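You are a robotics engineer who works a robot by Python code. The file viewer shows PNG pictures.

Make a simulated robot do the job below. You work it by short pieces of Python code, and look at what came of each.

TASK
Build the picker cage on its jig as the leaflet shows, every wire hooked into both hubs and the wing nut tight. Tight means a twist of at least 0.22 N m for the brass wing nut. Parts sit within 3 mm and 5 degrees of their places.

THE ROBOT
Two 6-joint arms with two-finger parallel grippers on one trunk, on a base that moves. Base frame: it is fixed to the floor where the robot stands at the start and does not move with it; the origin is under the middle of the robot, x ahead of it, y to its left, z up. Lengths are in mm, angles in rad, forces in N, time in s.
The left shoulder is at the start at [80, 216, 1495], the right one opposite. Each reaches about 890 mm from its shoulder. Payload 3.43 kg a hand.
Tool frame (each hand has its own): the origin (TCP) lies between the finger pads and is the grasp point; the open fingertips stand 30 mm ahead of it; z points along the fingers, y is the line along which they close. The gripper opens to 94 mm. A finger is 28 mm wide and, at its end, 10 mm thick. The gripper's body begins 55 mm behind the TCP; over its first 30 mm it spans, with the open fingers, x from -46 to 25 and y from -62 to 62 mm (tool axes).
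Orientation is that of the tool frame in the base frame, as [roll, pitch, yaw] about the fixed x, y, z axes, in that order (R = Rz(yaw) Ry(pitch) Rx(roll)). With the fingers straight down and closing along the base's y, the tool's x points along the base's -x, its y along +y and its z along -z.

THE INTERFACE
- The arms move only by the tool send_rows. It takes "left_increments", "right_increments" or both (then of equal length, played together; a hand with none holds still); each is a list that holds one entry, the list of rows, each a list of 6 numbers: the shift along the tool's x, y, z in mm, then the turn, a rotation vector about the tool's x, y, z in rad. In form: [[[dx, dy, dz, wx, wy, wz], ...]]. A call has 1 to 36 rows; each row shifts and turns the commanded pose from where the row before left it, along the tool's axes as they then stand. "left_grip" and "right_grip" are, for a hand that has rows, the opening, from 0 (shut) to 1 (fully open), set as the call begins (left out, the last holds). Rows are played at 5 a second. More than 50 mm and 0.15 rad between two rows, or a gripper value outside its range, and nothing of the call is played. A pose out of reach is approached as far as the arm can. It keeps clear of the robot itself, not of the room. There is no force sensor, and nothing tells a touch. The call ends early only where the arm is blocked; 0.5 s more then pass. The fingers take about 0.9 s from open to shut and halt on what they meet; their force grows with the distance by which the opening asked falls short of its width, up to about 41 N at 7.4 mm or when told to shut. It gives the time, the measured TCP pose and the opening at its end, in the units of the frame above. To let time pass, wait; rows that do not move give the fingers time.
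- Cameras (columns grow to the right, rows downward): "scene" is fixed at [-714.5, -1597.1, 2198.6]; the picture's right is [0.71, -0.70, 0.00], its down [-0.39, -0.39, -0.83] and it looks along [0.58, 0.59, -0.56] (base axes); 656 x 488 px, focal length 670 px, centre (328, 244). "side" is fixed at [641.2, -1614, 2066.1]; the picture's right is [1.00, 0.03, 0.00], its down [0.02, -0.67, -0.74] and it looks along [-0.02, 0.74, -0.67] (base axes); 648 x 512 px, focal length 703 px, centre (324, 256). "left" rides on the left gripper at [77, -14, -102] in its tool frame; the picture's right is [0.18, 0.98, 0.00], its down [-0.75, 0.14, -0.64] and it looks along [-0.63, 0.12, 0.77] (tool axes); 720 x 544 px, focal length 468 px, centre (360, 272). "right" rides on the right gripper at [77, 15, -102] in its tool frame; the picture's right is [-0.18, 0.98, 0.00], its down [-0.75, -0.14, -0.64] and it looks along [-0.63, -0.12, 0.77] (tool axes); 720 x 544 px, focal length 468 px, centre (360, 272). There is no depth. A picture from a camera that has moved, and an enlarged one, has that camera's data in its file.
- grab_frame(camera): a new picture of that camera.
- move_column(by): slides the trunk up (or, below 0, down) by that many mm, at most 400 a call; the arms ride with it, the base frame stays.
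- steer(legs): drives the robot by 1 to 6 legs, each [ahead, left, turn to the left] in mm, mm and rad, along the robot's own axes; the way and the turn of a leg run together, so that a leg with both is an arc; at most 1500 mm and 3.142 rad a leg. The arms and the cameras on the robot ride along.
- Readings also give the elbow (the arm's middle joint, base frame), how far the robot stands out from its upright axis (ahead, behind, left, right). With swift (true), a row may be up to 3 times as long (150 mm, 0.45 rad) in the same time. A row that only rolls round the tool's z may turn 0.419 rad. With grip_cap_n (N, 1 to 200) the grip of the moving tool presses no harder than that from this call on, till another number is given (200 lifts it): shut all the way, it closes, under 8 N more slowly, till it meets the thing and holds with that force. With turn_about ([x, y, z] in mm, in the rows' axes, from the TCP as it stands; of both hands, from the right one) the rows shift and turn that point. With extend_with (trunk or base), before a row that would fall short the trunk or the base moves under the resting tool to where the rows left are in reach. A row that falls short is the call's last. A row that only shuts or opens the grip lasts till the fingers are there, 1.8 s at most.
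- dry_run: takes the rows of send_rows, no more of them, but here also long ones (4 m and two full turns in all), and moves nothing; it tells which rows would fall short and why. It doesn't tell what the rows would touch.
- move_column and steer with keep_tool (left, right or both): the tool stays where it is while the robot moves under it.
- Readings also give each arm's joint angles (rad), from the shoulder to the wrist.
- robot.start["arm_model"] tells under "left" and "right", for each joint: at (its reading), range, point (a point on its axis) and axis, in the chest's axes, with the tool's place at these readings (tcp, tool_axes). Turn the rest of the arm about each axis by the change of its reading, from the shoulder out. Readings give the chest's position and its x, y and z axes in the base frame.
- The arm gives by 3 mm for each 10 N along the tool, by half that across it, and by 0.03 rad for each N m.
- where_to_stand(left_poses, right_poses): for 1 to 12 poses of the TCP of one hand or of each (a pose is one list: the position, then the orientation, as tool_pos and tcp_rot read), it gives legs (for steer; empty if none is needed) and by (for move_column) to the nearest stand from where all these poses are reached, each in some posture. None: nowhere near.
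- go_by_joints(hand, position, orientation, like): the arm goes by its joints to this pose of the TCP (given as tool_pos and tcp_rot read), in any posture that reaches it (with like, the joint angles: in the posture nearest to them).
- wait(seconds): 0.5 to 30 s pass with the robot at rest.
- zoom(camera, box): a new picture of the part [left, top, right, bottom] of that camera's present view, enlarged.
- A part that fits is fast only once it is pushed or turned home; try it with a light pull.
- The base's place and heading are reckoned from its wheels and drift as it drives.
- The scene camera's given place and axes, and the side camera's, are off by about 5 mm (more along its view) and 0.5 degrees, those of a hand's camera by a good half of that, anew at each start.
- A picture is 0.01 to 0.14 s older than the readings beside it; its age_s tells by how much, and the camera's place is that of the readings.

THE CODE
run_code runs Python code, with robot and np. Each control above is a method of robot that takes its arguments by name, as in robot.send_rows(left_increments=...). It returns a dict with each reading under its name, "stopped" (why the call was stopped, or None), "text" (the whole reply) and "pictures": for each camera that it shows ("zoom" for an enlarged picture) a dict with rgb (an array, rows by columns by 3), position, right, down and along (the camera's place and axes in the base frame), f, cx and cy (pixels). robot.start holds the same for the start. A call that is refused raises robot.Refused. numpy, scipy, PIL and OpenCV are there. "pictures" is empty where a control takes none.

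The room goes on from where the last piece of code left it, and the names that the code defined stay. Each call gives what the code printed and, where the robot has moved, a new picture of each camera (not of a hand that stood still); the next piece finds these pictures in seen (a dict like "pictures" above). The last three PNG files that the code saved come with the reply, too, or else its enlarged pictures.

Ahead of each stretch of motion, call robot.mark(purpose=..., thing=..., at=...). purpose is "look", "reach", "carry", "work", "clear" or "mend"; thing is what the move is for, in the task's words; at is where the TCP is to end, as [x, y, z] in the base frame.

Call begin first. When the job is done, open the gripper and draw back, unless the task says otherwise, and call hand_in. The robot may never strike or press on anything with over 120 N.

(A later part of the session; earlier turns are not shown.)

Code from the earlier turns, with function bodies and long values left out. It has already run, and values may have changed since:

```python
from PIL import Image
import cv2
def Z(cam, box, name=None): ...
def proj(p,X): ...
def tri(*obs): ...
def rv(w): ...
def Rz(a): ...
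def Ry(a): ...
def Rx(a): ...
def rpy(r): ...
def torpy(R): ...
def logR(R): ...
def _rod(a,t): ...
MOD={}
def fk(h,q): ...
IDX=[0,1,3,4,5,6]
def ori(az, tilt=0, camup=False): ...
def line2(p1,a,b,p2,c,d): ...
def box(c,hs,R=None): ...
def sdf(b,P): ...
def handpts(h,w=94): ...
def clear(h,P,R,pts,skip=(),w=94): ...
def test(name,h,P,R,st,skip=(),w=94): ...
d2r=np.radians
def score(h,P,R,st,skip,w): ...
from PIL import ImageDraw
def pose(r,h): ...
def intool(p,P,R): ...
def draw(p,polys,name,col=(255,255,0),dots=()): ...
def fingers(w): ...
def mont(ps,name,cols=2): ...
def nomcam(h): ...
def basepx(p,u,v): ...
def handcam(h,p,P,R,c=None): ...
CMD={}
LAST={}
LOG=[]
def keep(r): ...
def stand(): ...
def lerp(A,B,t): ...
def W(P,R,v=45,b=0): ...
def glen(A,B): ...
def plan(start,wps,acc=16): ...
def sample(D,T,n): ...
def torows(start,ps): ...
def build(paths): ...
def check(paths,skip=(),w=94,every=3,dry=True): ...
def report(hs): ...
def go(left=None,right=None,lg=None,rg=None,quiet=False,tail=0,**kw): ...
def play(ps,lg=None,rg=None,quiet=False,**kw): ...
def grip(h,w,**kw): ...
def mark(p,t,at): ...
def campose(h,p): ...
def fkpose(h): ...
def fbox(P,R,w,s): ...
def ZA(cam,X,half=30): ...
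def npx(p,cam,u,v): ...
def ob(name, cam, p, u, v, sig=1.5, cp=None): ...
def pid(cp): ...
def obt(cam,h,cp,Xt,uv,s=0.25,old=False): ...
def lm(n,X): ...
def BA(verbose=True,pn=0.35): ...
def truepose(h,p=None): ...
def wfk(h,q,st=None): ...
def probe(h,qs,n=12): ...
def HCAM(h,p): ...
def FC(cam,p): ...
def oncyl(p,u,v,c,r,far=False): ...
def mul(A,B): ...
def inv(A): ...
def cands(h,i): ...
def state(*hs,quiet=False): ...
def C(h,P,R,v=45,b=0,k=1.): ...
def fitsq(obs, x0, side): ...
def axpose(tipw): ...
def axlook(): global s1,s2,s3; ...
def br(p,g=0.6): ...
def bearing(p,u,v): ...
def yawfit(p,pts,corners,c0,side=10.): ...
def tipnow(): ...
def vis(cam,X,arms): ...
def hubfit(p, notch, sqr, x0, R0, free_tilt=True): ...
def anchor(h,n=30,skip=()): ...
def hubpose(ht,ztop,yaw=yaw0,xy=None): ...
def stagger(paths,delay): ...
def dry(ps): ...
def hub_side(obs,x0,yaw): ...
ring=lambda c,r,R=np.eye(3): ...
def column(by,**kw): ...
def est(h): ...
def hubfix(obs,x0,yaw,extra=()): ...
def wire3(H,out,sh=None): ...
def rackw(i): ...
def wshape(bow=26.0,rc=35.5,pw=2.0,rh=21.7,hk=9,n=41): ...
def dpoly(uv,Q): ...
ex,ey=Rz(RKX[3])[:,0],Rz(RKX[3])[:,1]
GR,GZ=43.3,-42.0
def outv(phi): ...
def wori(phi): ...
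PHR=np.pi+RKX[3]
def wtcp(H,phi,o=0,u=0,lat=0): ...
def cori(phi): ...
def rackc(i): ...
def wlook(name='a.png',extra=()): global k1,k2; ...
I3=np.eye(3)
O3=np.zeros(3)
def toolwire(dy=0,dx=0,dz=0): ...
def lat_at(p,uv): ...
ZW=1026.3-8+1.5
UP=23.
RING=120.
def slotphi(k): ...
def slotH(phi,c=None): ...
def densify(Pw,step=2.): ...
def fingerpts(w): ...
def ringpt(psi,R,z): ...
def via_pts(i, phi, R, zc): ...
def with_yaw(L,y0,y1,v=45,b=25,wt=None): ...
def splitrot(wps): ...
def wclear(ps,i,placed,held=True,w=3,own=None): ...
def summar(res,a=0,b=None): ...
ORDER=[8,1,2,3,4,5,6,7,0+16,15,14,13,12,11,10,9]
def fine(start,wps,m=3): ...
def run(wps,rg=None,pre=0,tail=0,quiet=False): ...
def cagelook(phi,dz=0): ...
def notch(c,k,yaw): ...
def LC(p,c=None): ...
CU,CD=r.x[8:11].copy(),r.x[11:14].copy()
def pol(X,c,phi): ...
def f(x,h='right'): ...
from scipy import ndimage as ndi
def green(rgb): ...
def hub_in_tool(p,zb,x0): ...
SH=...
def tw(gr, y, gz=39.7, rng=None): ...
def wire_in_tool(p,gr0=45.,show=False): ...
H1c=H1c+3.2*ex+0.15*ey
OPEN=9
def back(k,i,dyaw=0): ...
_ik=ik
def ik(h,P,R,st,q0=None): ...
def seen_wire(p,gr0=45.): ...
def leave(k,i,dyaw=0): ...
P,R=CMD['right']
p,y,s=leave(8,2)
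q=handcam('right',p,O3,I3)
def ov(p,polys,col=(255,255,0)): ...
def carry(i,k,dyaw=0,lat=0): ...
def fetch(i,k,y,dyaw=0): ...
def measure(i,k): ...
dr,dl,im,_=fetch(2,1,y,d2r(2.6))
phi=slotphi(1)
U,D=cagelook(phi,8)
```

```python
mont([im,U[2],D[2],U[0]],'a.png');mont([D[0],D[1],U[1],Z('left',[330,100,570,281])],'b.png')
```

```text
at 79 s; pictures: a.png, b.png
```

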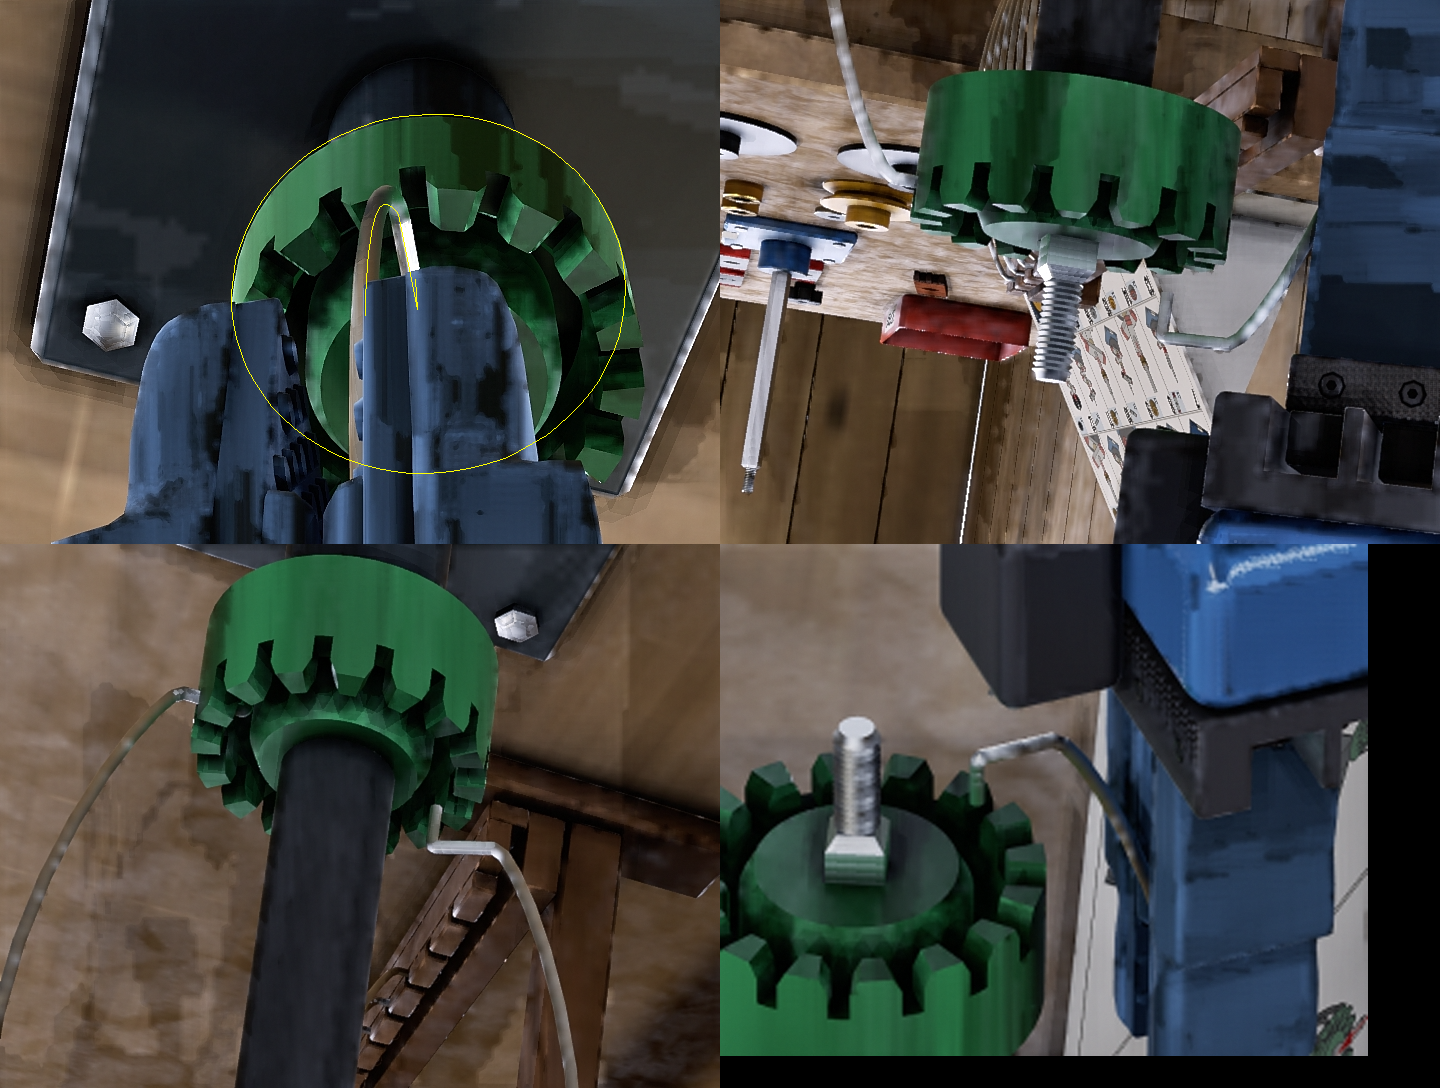

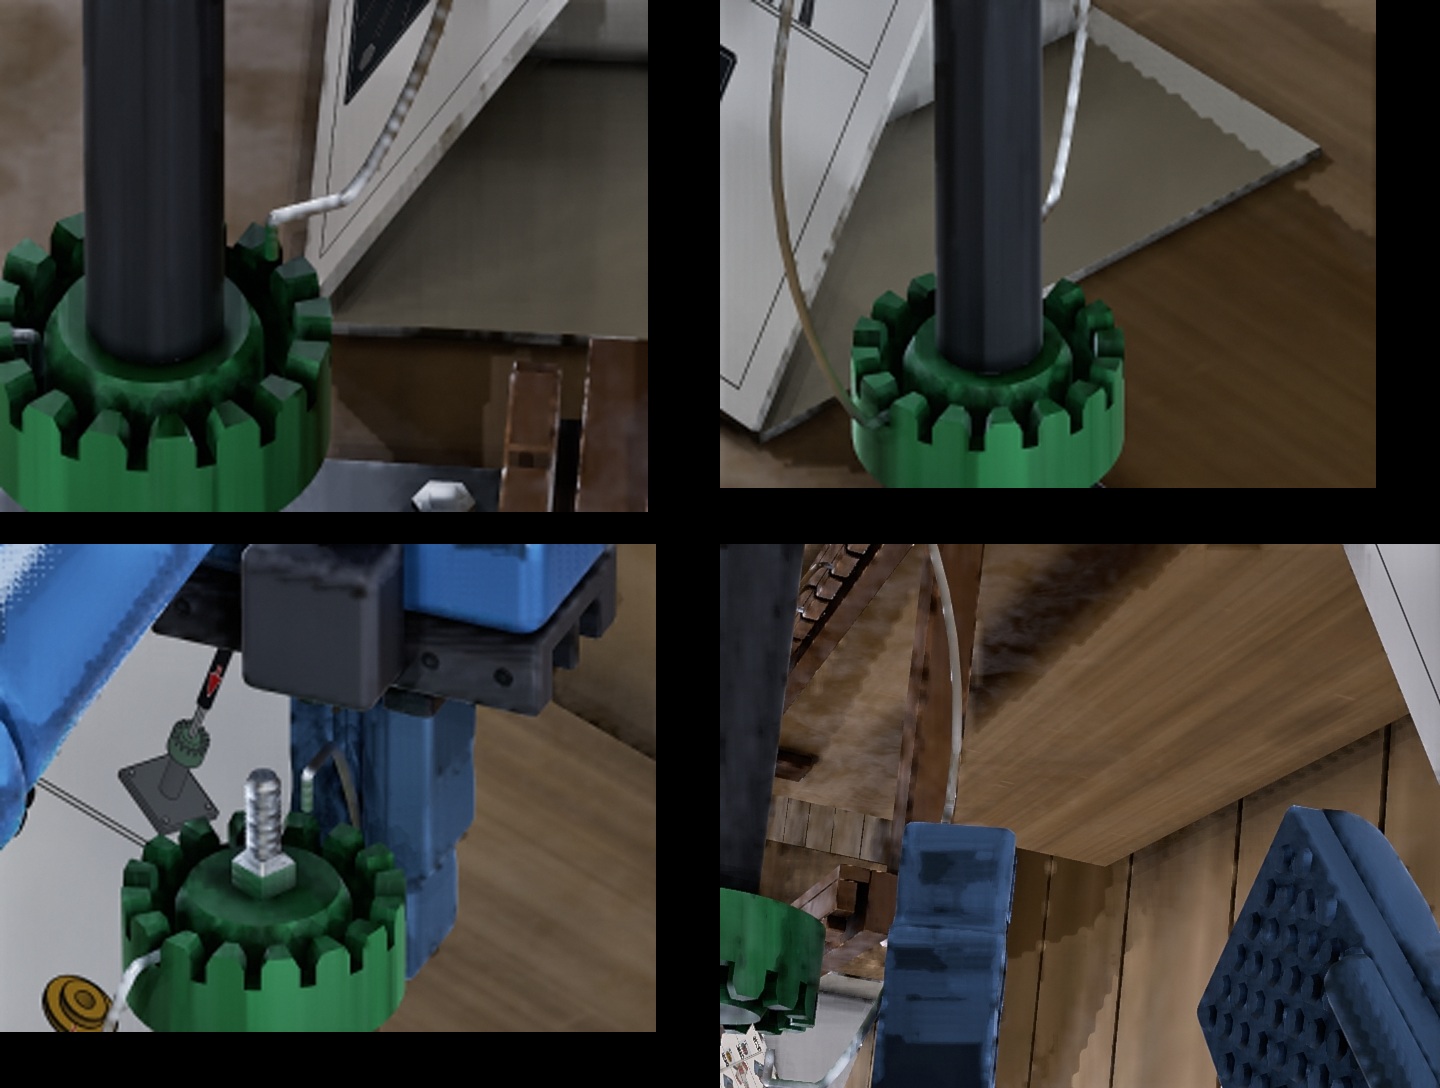

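```python
fs=[FC('side',U[0]),FC('scene',U[1]),FC('side',D[0]),FC('scene',D[1])];lU,lD=LC(U[2]),LC(D[2])
for n,c,o in(('U hook end',CU,[(lU,446,293),(fs[0],258,258),(fs[1],307,266)]),('U hook',CU,[(lU,441,338),(fs[0],258,212),(fs[1],307,229)]),('U corner',CU,[(lU,510,345),(fs[0],338,195)]),('D hook end',CD,[(lD,436,266),(fs[2],272,257)]),('D hook',CD,[(lD,433,303),(fs[2],273,217)]),('D corner',CD,[(lD,498,304),(fs[2],348,199),(fs[3],333,202)])):
    X,e=tri(*o);print(n,pol(X,c,phi),e)
print(CMD['right'][1][:,1],outv(phi+np.pi/2))
```

```text
U hook end [20.96 -0.64 14.85] [0.1, 0.24, 0.2]
U hook [21.14 -0.45 24.21] [0.16, 0.17, 0.14]
U corner [35.3   0.29 24.13] [0.17, 0.17]
D hook end [22.37  0.06 15.1 ] [0.02, 0.02]
D hook [22.77  0.61 24.01] [0.08, 0.08]
D corner [36.92  0.81 23.9 ] [0.28, 0.31, 0.36]
[ 0.373 -0.928  0.002] [-0.331  0.944  0.   ]
at 79 s; pictures: none, as the robot has not moved
```

```python
def seat(k,dr=0,dl=0):
    phi=slotphi(k);P,R=CMD['right'];c=lambda v:0.8*v if abs(v)>0.5 else 0
    P=P+c(dr)*R[:,0]+c(dl)*R[:,1]
    run([W(P+[0,0,-4],R,4,1.5),W(P+[0,0,-19],R,5),W(P+[0,0,-24.8],R,3)],quiet=True);state('right',quiet=True);e=est('right');print('  seated; dz',round(e[0][2]-CMD['right'][0][2],1))
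seat(1)
U,D=cagelook(phi,0);mont([U[0],D[0],U[2],D[2]],'a.png')
```

```text
seated; dz 3.0
at 80 s; pictures: scene, right, side, a.png
```

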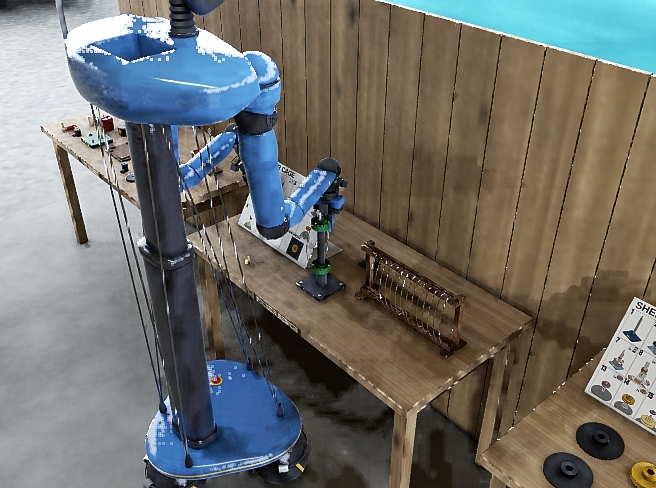

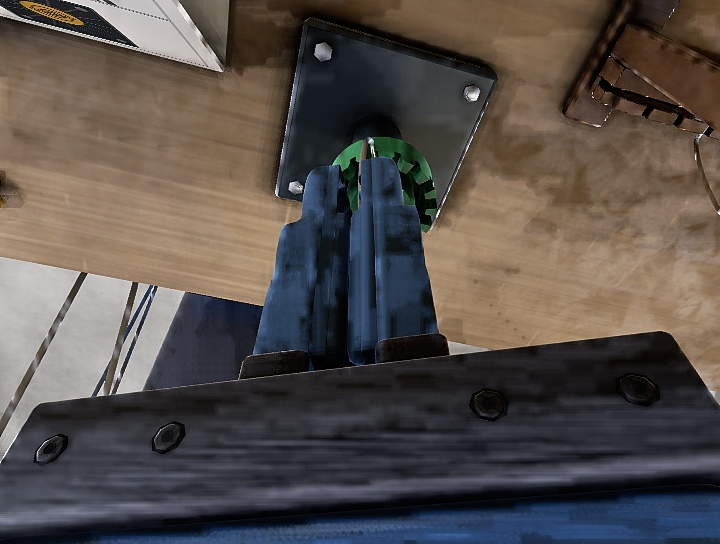

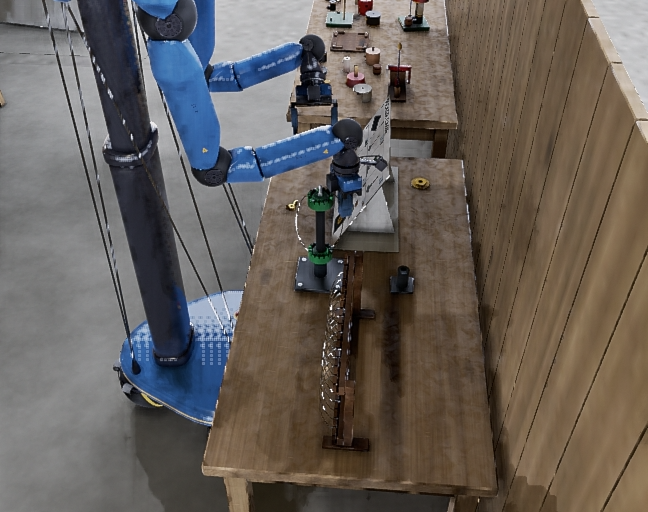

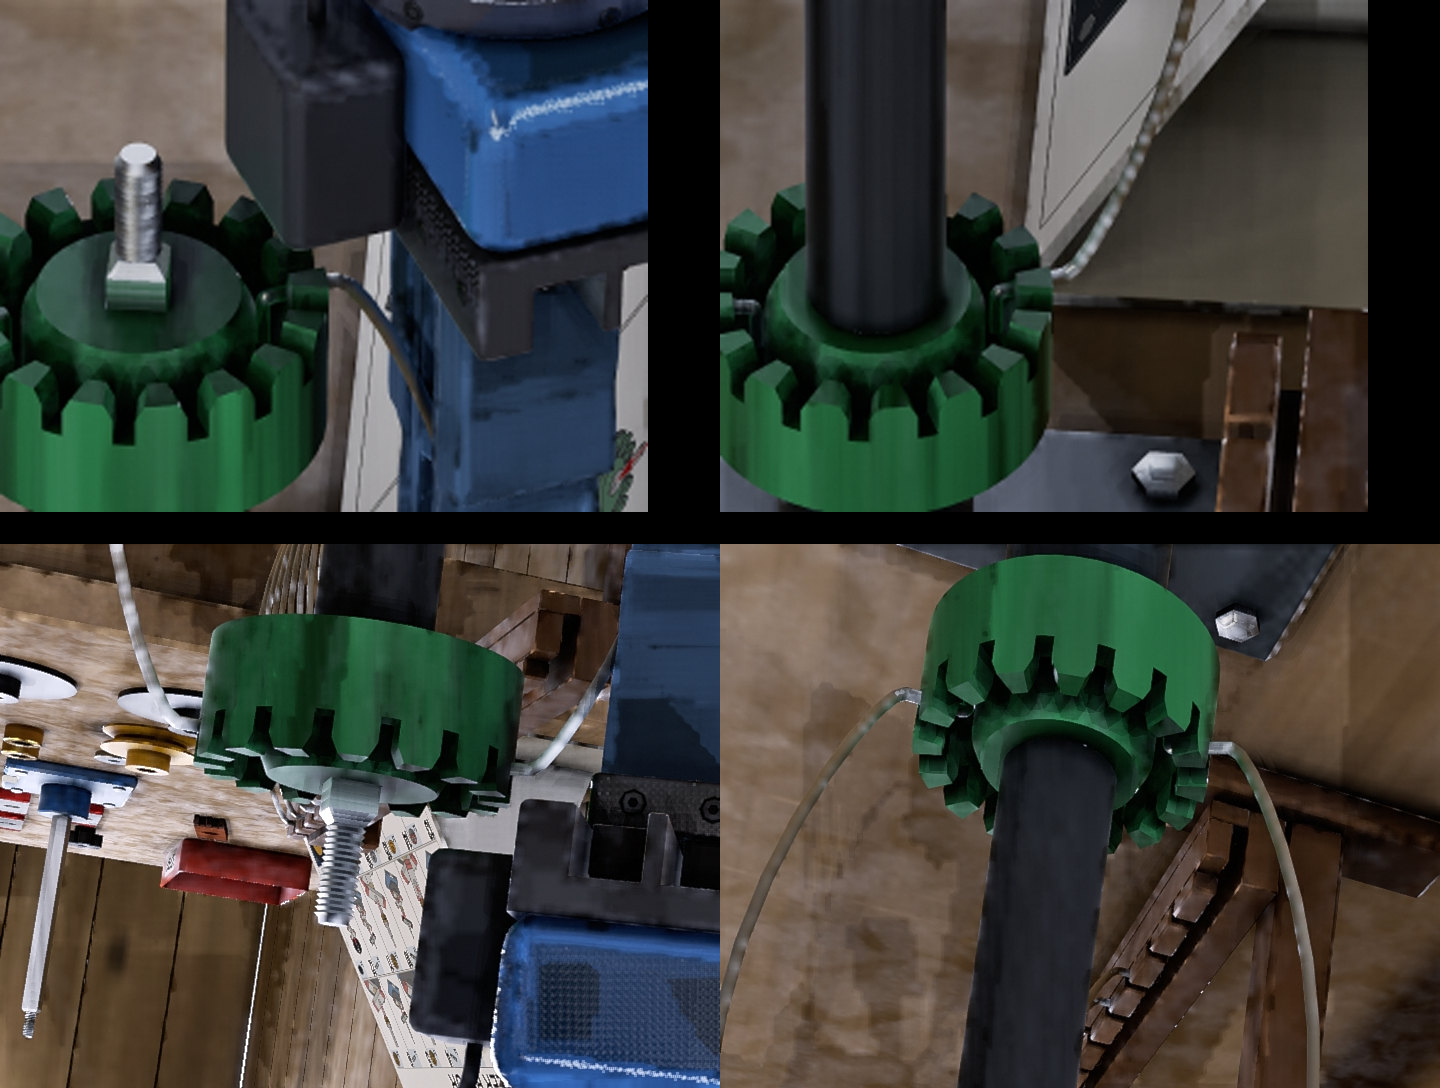

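```python
p,y,s=leave(1,3,d2r(4.2));assert s>1.4 and abs(y)<2.2
im0=ov(handcam('right',p,O3,I3),[tw(45,0)[20:]+[0,y,0]])
dr,dl,im,_=fetch(3,2,y)
phi=slotphi(2);U,D=cagelook(phi,8);mont([im0,im,U[2],D[2]],'a.png')
```

```text
wire 3 lateral -0.5 score 1.93 w 9.7
wire 3 slot 2 w 5.5 hub [-67.22   0.38] 0.78 wire 42.8 0.15 0.63 -> move out -2.42, tool y 1.03 q7 2.71
at 94 s; pictures: scene, right, side, a.png
```

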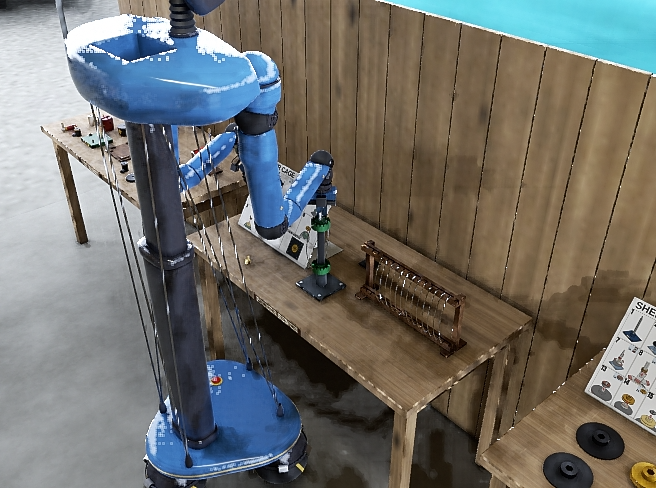

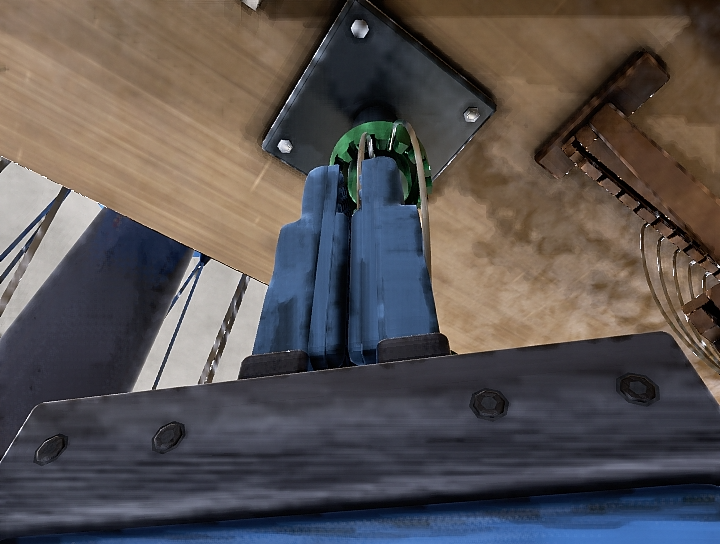

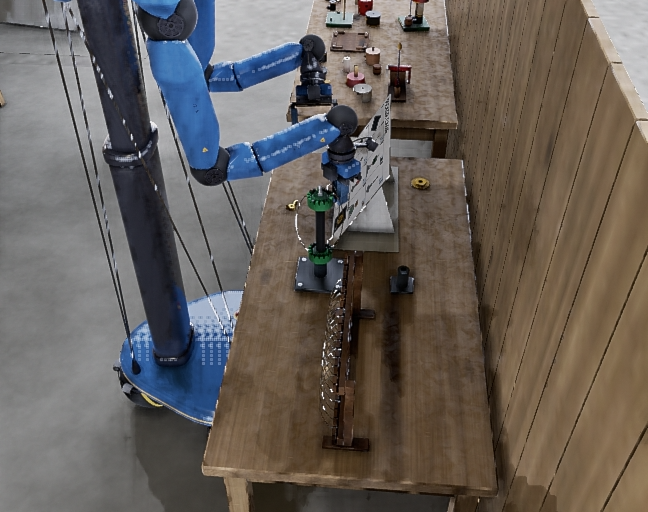

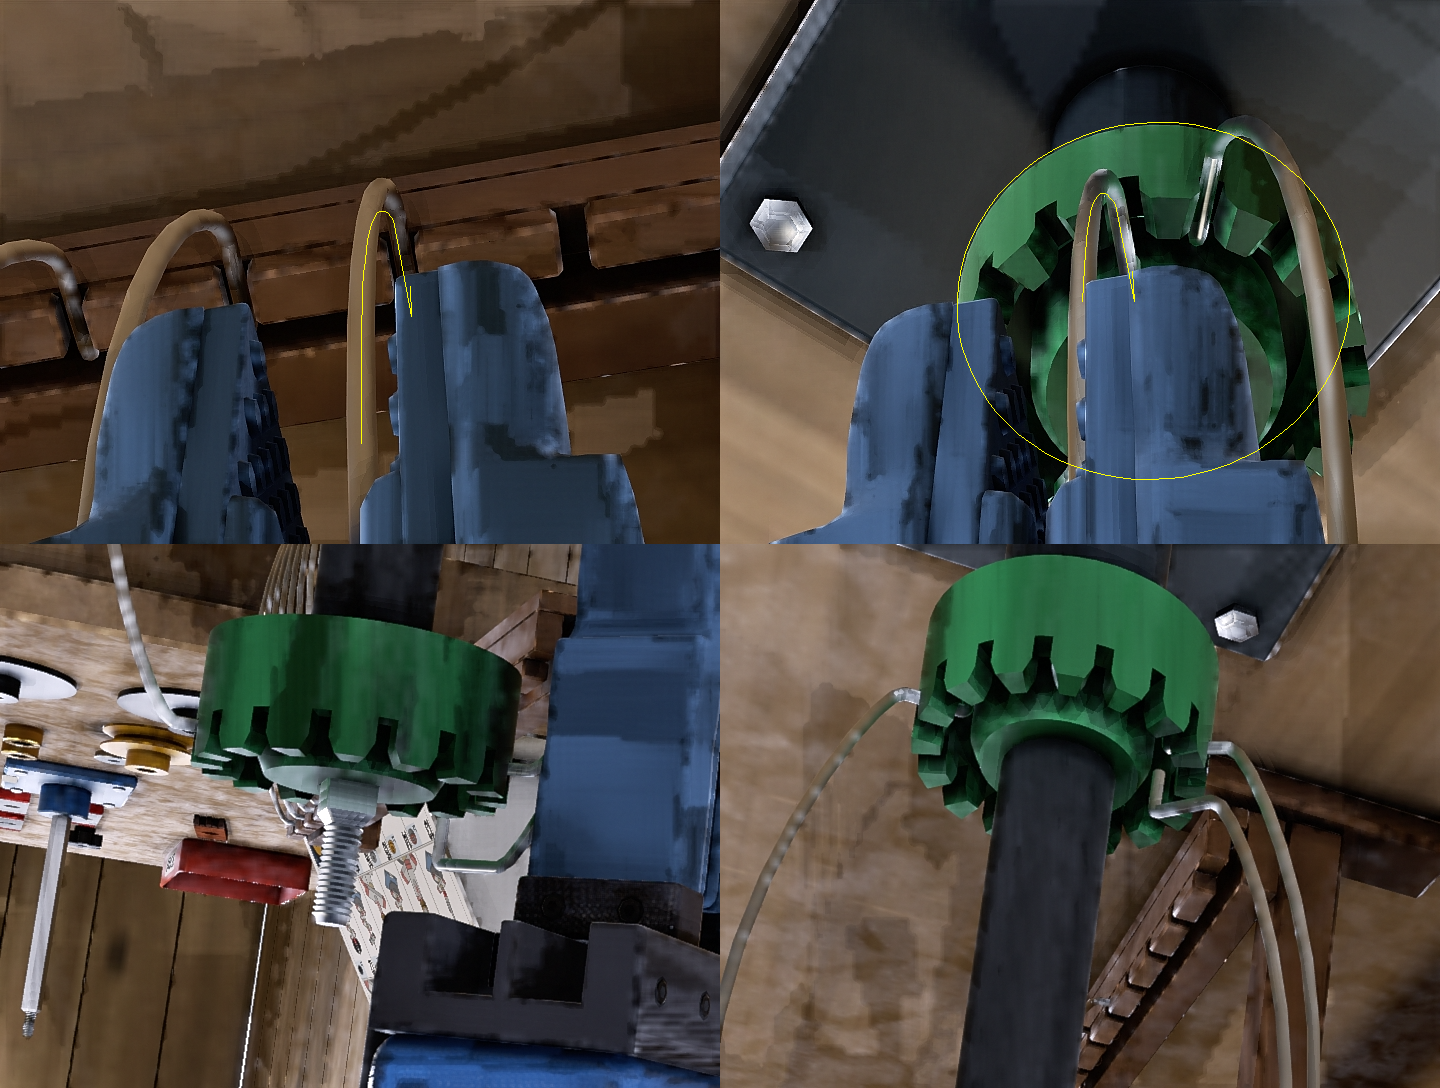

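```python
fs=[FC('side',U[0]),FC('scene',U[1]),FC('side',D[0]),FC('scene',D[1])];lU,lD=LC(U[2]),LC(D[2])
mont([U[0],D[0]],'a.png');state('right');print(logR(pose(LAST,'right')[1]@CMD['right'][1].T))
for l in LOG[-8:]: print(np.round(l[1][0]),np.round(l[2][0]-l[1][0],1),np.round(logR(l[2][1]@l[1][1].T),4))
```

```text
right true [ 652.57 -192.63 1002.58] true-cmd [ 1.35 -0.79  1.78] [0.    0.002 0.001]
[-0.001  0.002 -0.001]
[ 536. -234. 1001.] [-0.8 -0.9  1.3] [ 0.004  0.005 -0.001]
[ 533. -232.  978.] [-1.3  0.9  1.2] [ 0.004  0.005 -0.001]
[ 533. -232.  977.] [0.1 1.5 3.1] [ 0.004  0.005 -0.001]
[ 627. -416.  916.] [-1.6  1.   2. ] [ 0.003  0.001 -0.001]
[ 664. -212. 1001.] [-0.3 -1.1  2.3] [0.006 0.003 0.001]
[ 664. -212.  976.] [0.1 0.9 3.2] [ 0.006  0.003 -0.001]
[ 625. -439.  916.] [0.  0.3 3.3] [ 0.005 -0.001 -0.002]
[ 651. -192. 1001.] [0.6 0.7 1.5] [-0.001  0.002 -0.001]
at 94 s; pictures: a.png
```

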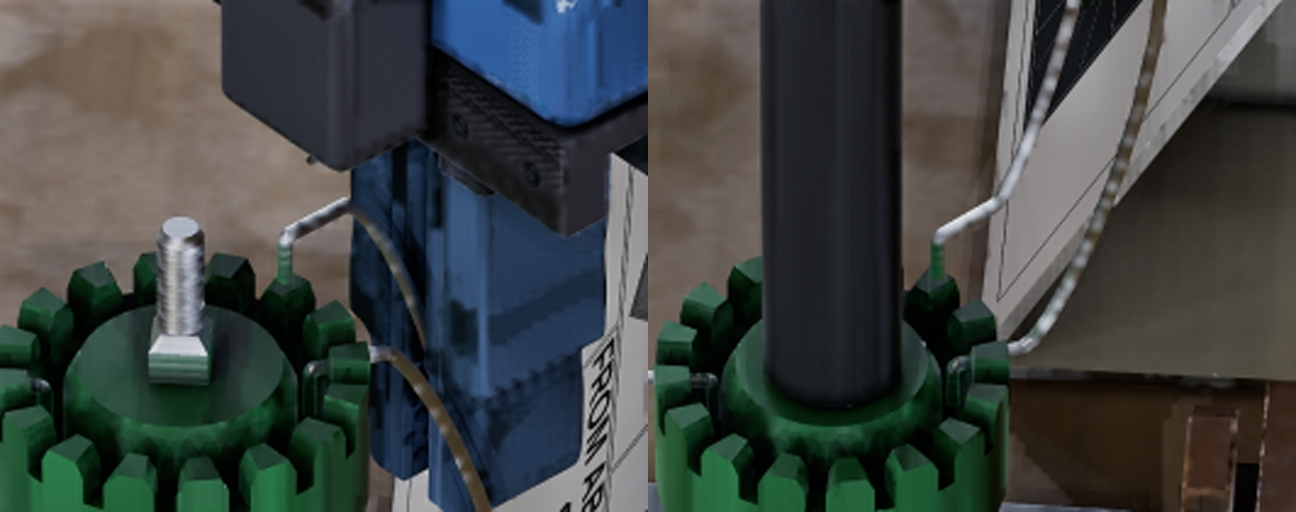

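```python
for n,c,o in(('U hook end',CU,[(lU,443,274),(fs[0],285,279)]),('U hook',CU,[(lU,438,318),(fs[0],285,236)]),('U corner',CU,[(lU,503,323),(fs[0],348,204)]),('D hook end',CD,[(lD,439,228),(fs[2],289,277)]),('D hook',CD,[(lD,436,269),(fs[2],289,239)]),('D corner',CD,[(lD,495,262),(fs[2],351,202)])):
    X,e=tri(*o);print(n,pol(X,c,phi),e)
```

```text
U hook end [23.34  0.4  12.74] [0.01, 0.01]
U hook [23.51  0.55 21.52] [0.06, 0.06]
U corner [37.59  0.17 21.78] [0.37, 0.37]
D hook end [25.33  0.03 12.57] [0.13, 0.13]
D hook [25.43 -0.21 21.72] [0.4, 0.4]
D corner [39.45 -0.54 22.83] [0.08, 0.08]
at 94 s; pictures: none, as the robot has not moved
```

```python
def measure(i,k):
    p=Z('right',[270,90,450,226]);hc,fr=hub_in_tool(p,155.8+UP,[-67,0]);gr,y,s=wire_in_tool(p,44.5)
    dr=(hc[0]+gr)+21.8;dl=hc[1]-y
    print('wire',i,'slot',k,'w',LAST['right_grip_width'],'hub',np.round(hc,2),round(fr,2),'wire',round(gr,1),round(y,2),round(s,2),'-> move out %.2f, tool y %.2f'%(dr,dl))
    q=handcam('right',p,O3,I3);return dr,dl,ov(q,[ring([*hc,155.8+UP],32),tw(gr,y)[25:]]),(hc,fr,gr,y,s)
OUT=-1.2
def carry(i,k,dyaw=0,lat=0):
    phi=slotphi(k);H=slotH(phi);zc=ZW+GZ+UP+3
    w=[W(wtcp(rackc(i),PHR,0,16,lat),cori(PHR),9),W(wtcp(rackc(i),PHR,0,28,lat),cori(PHR),7,5)]
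    L=via_pts(i,phi,RING if not(285<np.degrees(phi)) else 114,zc)
    if len(L)==2: L=np.array([L[0],(L[0]+L[1])/2,L[1]])
    m=with_yaw(L,PHR,phi);m[0]=W(m[0][0],m[0][1],20,18);w+=m
    return w+[W(wtcp(H,phi,OUT,UP),cori(phi),18)]
def half(a): 
    a=a['rgb'] if isinstance(a,dict) else a;return cv2.resize(a,(480,363),interpolation=cv2.INTER_AREA)
seat(2,-3.1,0)
U,D=cagelook(phi,0);ims=[half(x) for x in(U[0],U[2],D[2])]
p,y,s=leave(2,4);assert s>1.4 and abs(y)<2.2
dr,dl,im,_=fetch(4,3,y)
phi=slotphi(3);U,D=cagelook(phi,8);mont(ims+[half(x) for x in(im,U[0],D[2])],'a.png',3)
```

```text
seated; dz 4.3
wire 4 lateral -0.5 score 2.07 w 8.4
wire 4 slot 3 w 5.0 hub [-65.36   2.26] 0.87 wire 43.1 -0.0 0.58 -> move out -0.46, tool y 2.26
at 107 s; pictures: scene, right, side, a.png
```

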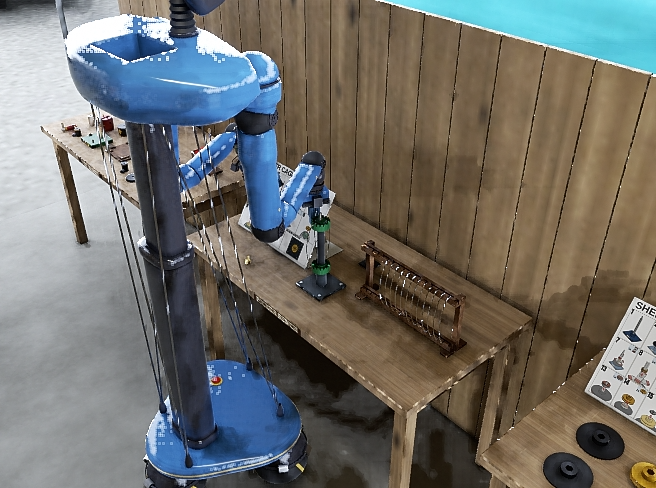

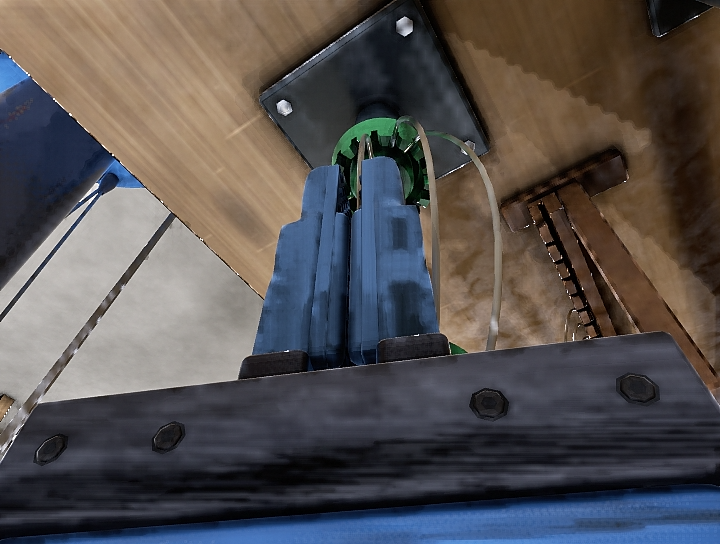

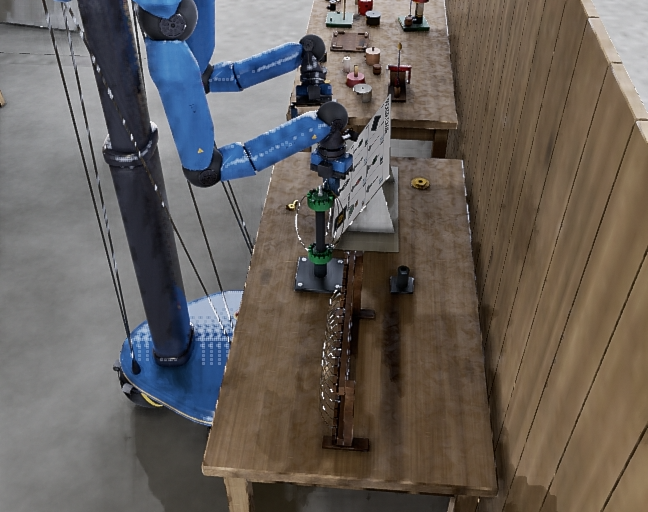

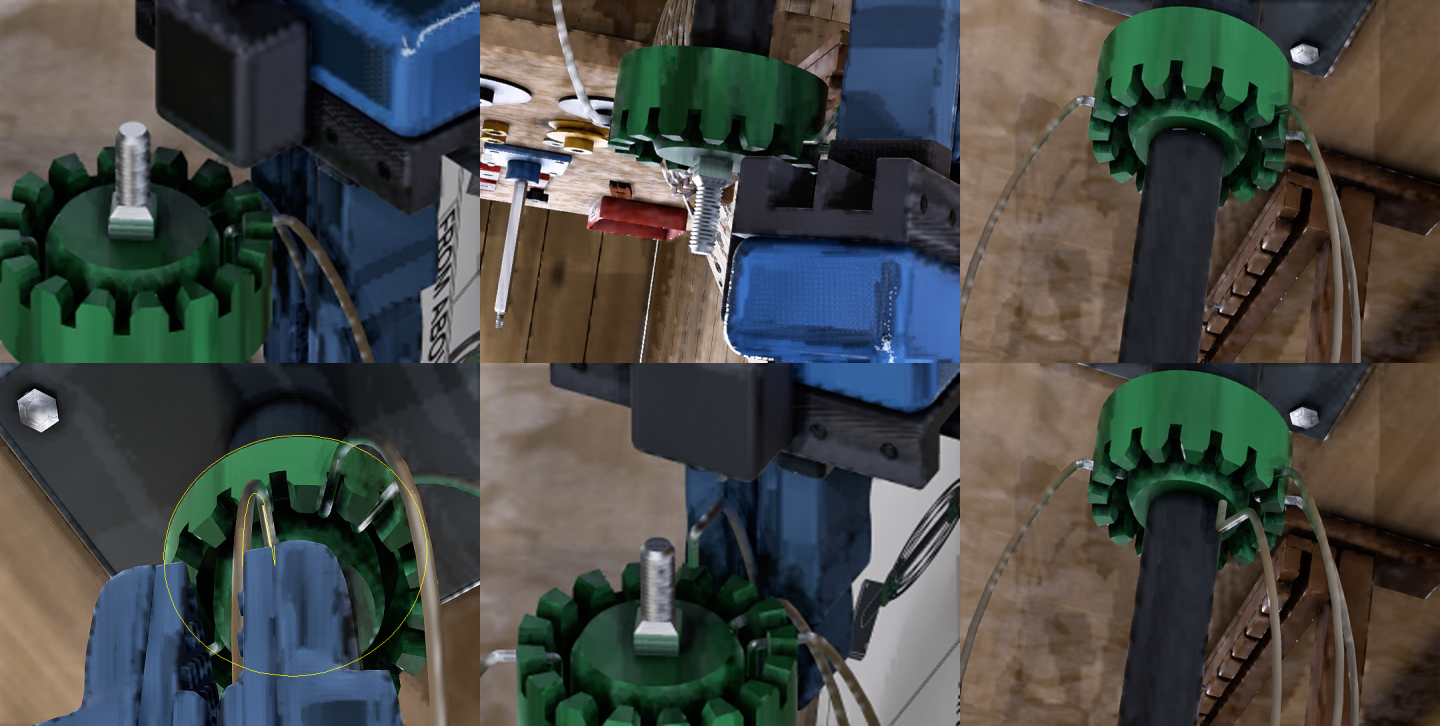

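```python
def pred(k,dr,dl,up=UP):
    phi=slotphi(k);c=(CU+CD)/2;H=np.r_[c[:2],CU[2]-6.5+up]+(21.9-dr)*outv(phi)+dl*outv(phi+np.pi/2)
    return wire3(H,outv(phi),SH)
Wp=pred(3,dr,dl)
mont([ov(FC('side',U[0]),[Wp]),ov(FC('scene',U[1]),[Wp]),ov(LC(U[2]),[Wp]),ov(LC(D[2]),[Wp])],'a.png')
```

```text
at 107 s; pictures: a.png
```

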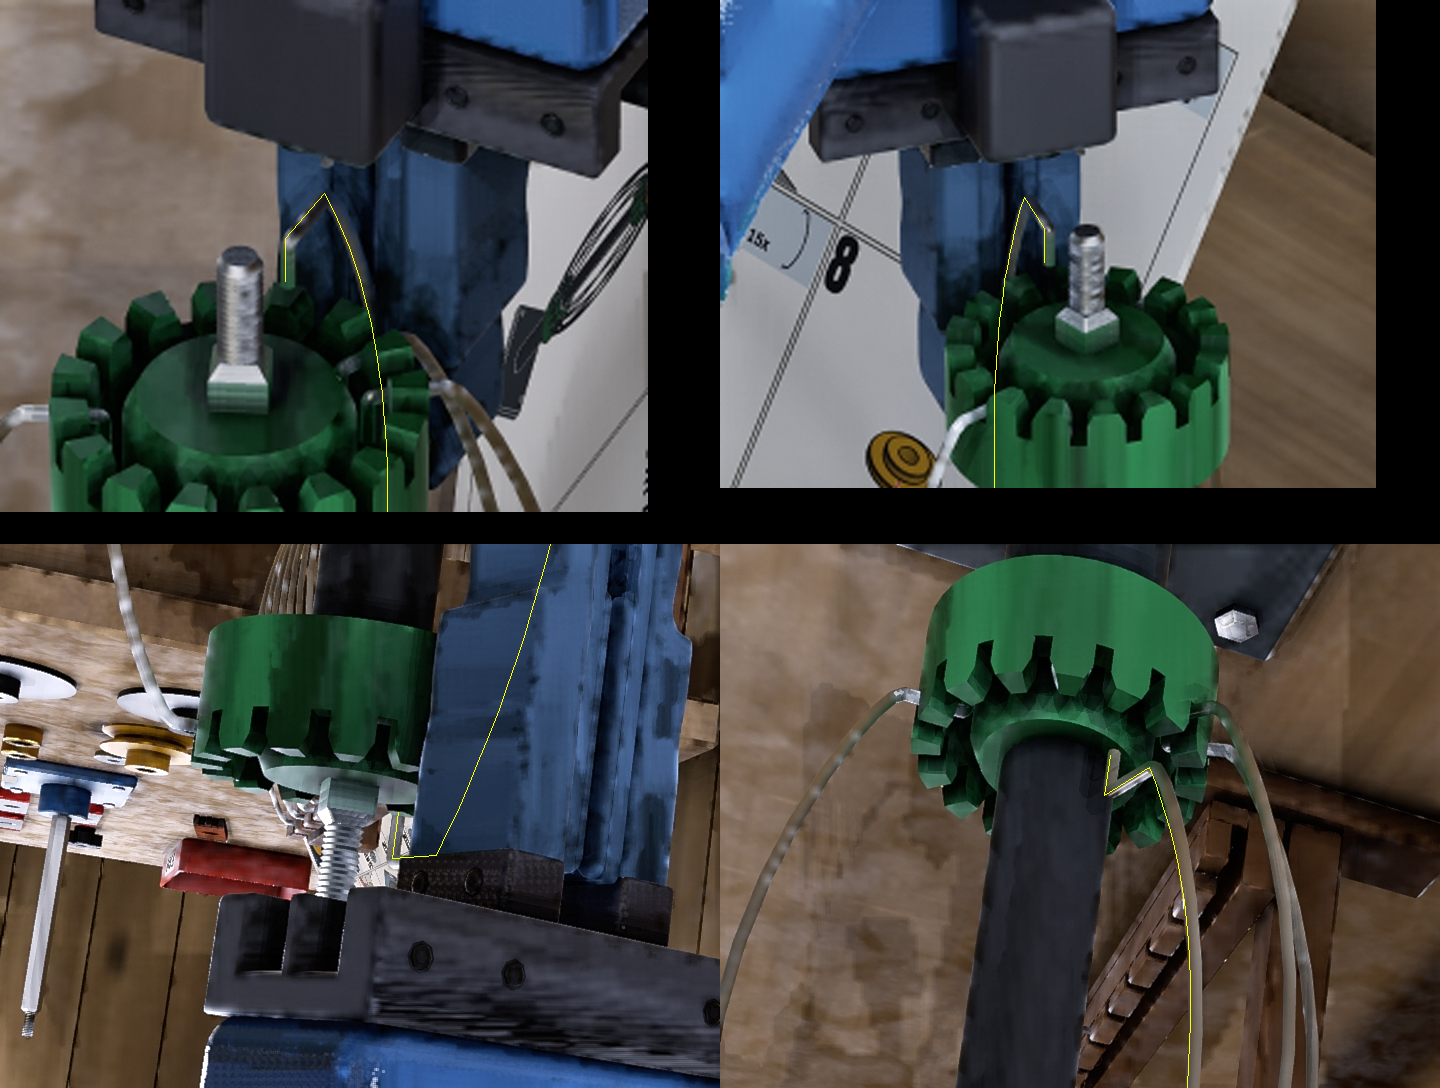

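```python
PICS=[]
def seatcheck(k,info):
    p=Z('right',[270,90,450,226]);hc,fr=hub_in_tool(p,155.8,[-66,0]);gr,y,s=wire_in_tool(p,44.5)
    dz=est('right')[0][2]-CMD['right'][0][2];print('  check hub',np.round(hc,1),round(fr,2),'wire',round(gr,1),round(y,2),'rel %.1f %.1f'%(hc[0]+gr+21.8,hc[1]-y))
    ok=abs(gr-info[2])<2.2 and dz<5.8 and (fr<0.45 or (abs(hc[0]+gr+21.8)<2.8 and abs(hc[1]-y)<2.0))
    return ok,p
def upper(k):
    phi=slotphi(k);return ZA('side',np.r_[CU[:2],1022]+12*outv(phi),20),ZA('scene',np.r_[CU[:2],1022]+12*outv(phi),20)
def finish(k,dr,dl,im,info):
    assert abs(dr)<3.6 and abs(dl)<3.2 and info[1]>0.5 and info[4]>0.4 and LAST['right_grip_width']>0.6,'look first'
    seat(k,dr,dl);ok,p=seatcheck(k,info);PICS.extend([half(im),half(p),half(upper(k)[0])]);assert ok,'seat doubtful'
def cycle(idx):
    global cur
    kprev,k,i=ORDER[idx-1],ORDER[idx],idx+1
    p,y,s=leave(kprev,i);assert s>1.35 and abs(y)<2.4,'rack'
    cur=fetch(i,k,y);finish(k,*cur)
def show():
    global PICS
    mont(PICS,'a.png',3);PICS=[]
try:
    finish(3,dr,dl,im,_);cycle(4);cycle(5)
finally: show()
```

```text
seated; dz 2.9
  check hub [-65.1  -1.3] 0.75 wire 44.5 -1.95 rel 1.2 0.6
wire 5 lateral 0.0 score 2.23 w 8.2
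wire 5 slot 4 w 4.7 hub [-65.04   0.04] 0.91 wire 42.9 -0.45 0.61 -> move out -0.34, tool y 0.49
  seated; dz 3.7
  check hub [-65.3  -0.3] 0.88 wire 43.9 -0.45 rel 0.4 0.2
wire 6 lateral 2.2 score 2.59 w 9.4
wire 6 slot 5 w 4.6 hub [-65.49  -0.13] 0.84 wire 44.3 -2.25 0.41 -> move out 0.61, tool y 2.12
  seated; dz 9.1
  check hub [-64.1  -4.2] 0.71 wire 41.7 -3.0 rel -0.6 -1.2
Traceback (most recent call last):
  File "code94", line 22, in <module>
    finish(3,dr,dl,im,_);cycle(4);cycle(5)
                                  ~~~~~^^^
  File "code94", line 17, in cycle
    cur=fetch(i,k,y);finish(k,*cur)
                     ~~~~~~^^^^^^^^
  File "code94", line 12, in finish
    seat(k,dr,dl);ok,p=seatcheck(k,info);PICS.extend([half(im),half(p),half(upper(k)[0])]);assert ok,'seat doubtful'
                                                                                                  ^^
AssertionError: seat doubtful
at 133 s; pictures: scene, right, side, a.png
```

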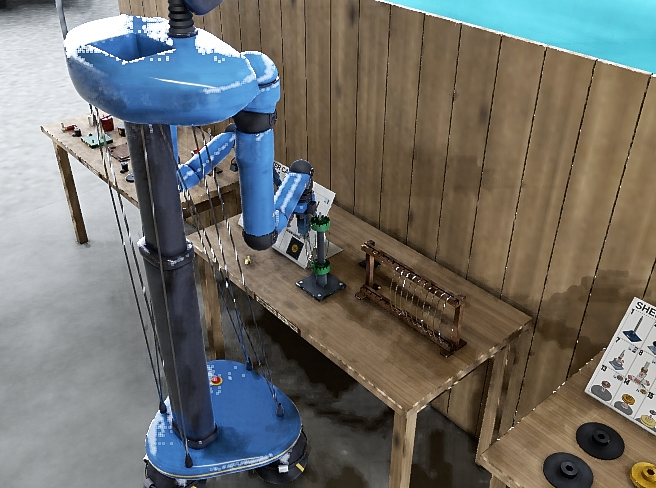

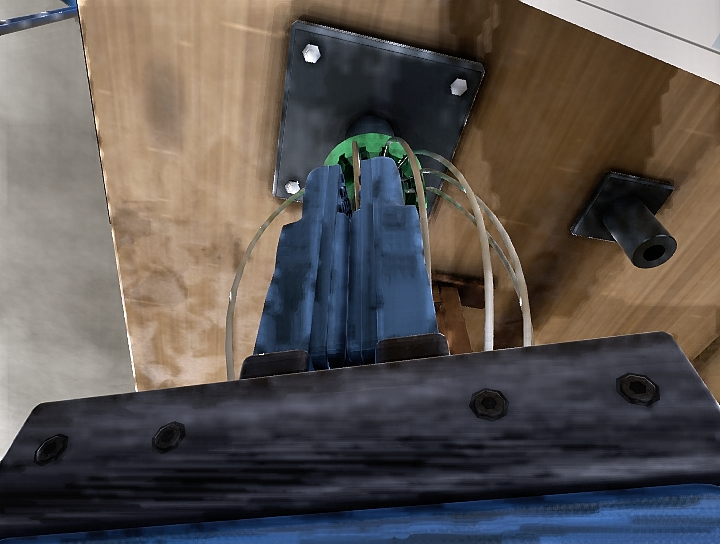

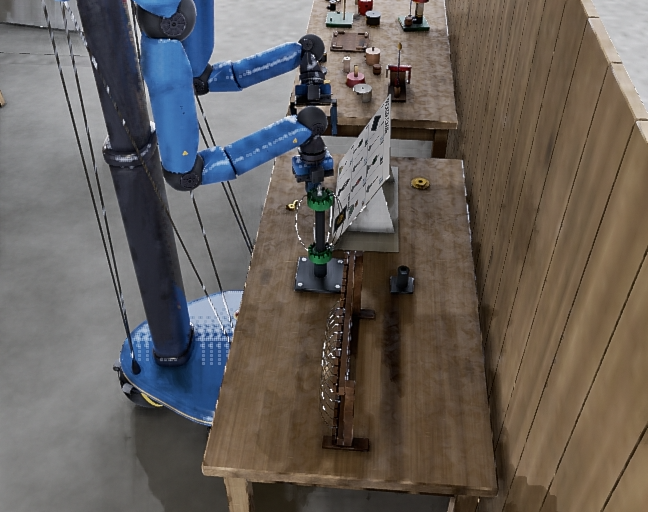

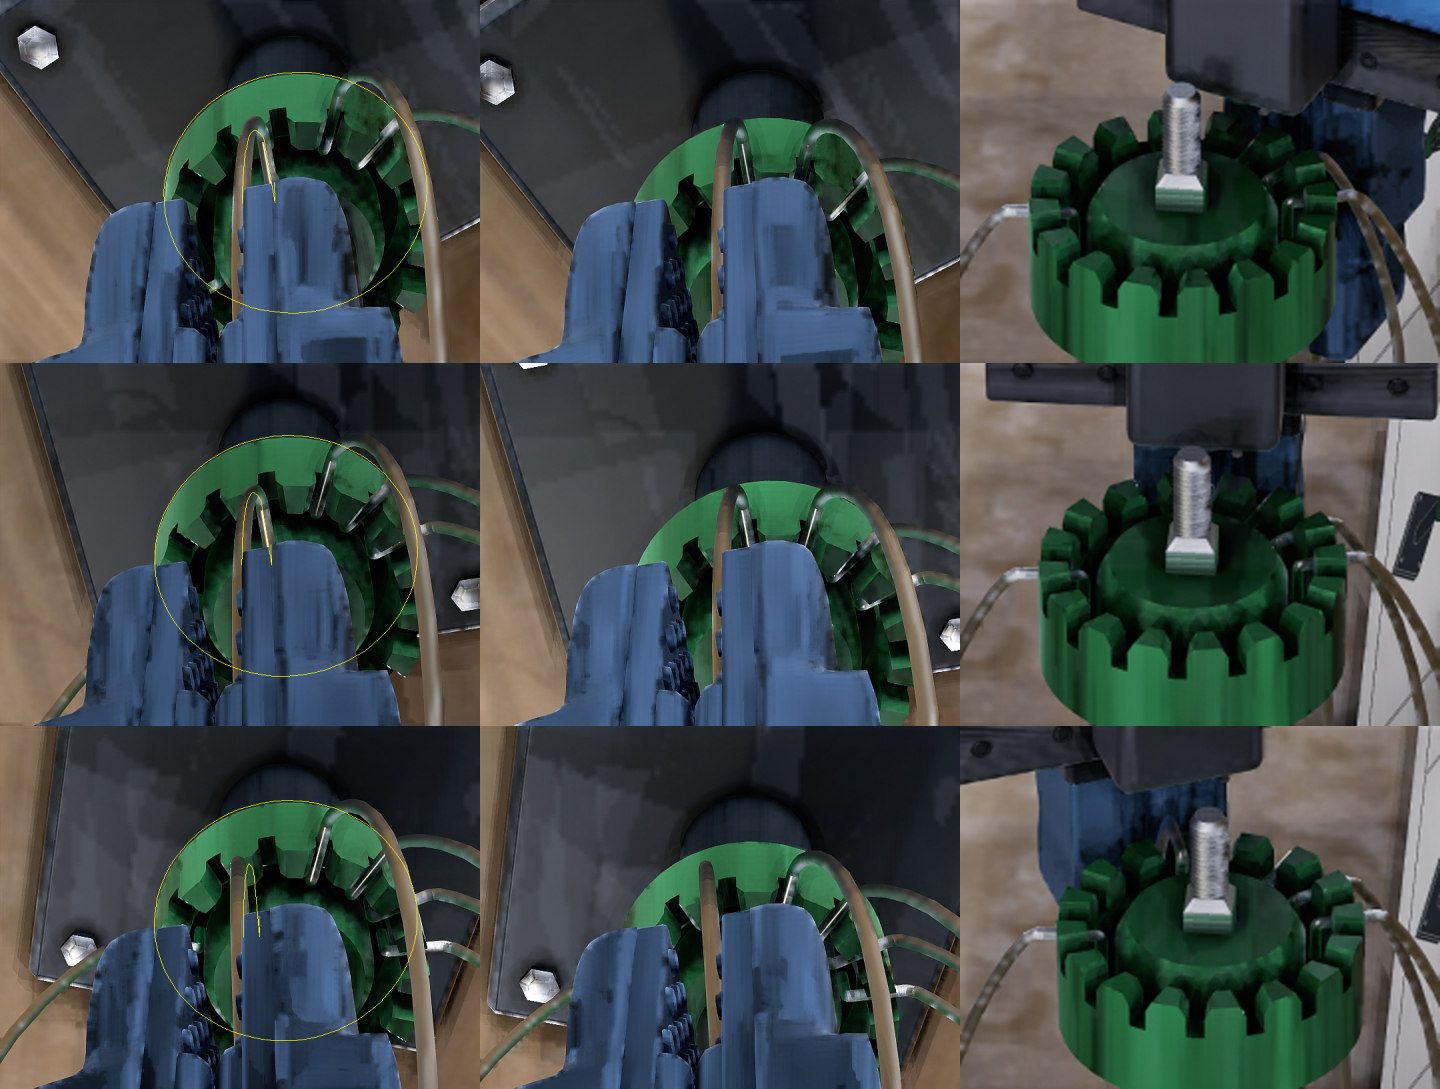

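```python
phi=slotphi(5);U,D=cagelook(phi,0);b4=[U[0],D[2]]
P,R=CMD['right'];mark('mend','wire 6',P+[0,0,24.8])
run([W(P+[0,0,24.8],R,6)]);state('right')
U,D=cagelook(phi,8);k1=Z('right',[270,90,450,226])
mont(b4+[k1,D[2]],'a.png');mont([U[0],U[1],D[0],D[1]],'b.png')
```

```text
right cmd [ 581.3 -173.5 1000.8] meas-cmd [0.2 1.  2.1] fk-cmd [0.  0.  2.7] rot [ 0.002  0.002 -0.   ] w 4.6 q [-0.426, -0.136, 0.0, 2.037, 0.0, -1.899, 1.66] cz 1504.3 t 133.8
right true [ 582.49 -173.3  1002.23] true-cmd [1.19 0.16 1.43] [ 0.002 -0.     0.001]
at 134 s; pictures: scene, right, side, a.png, b.png
```

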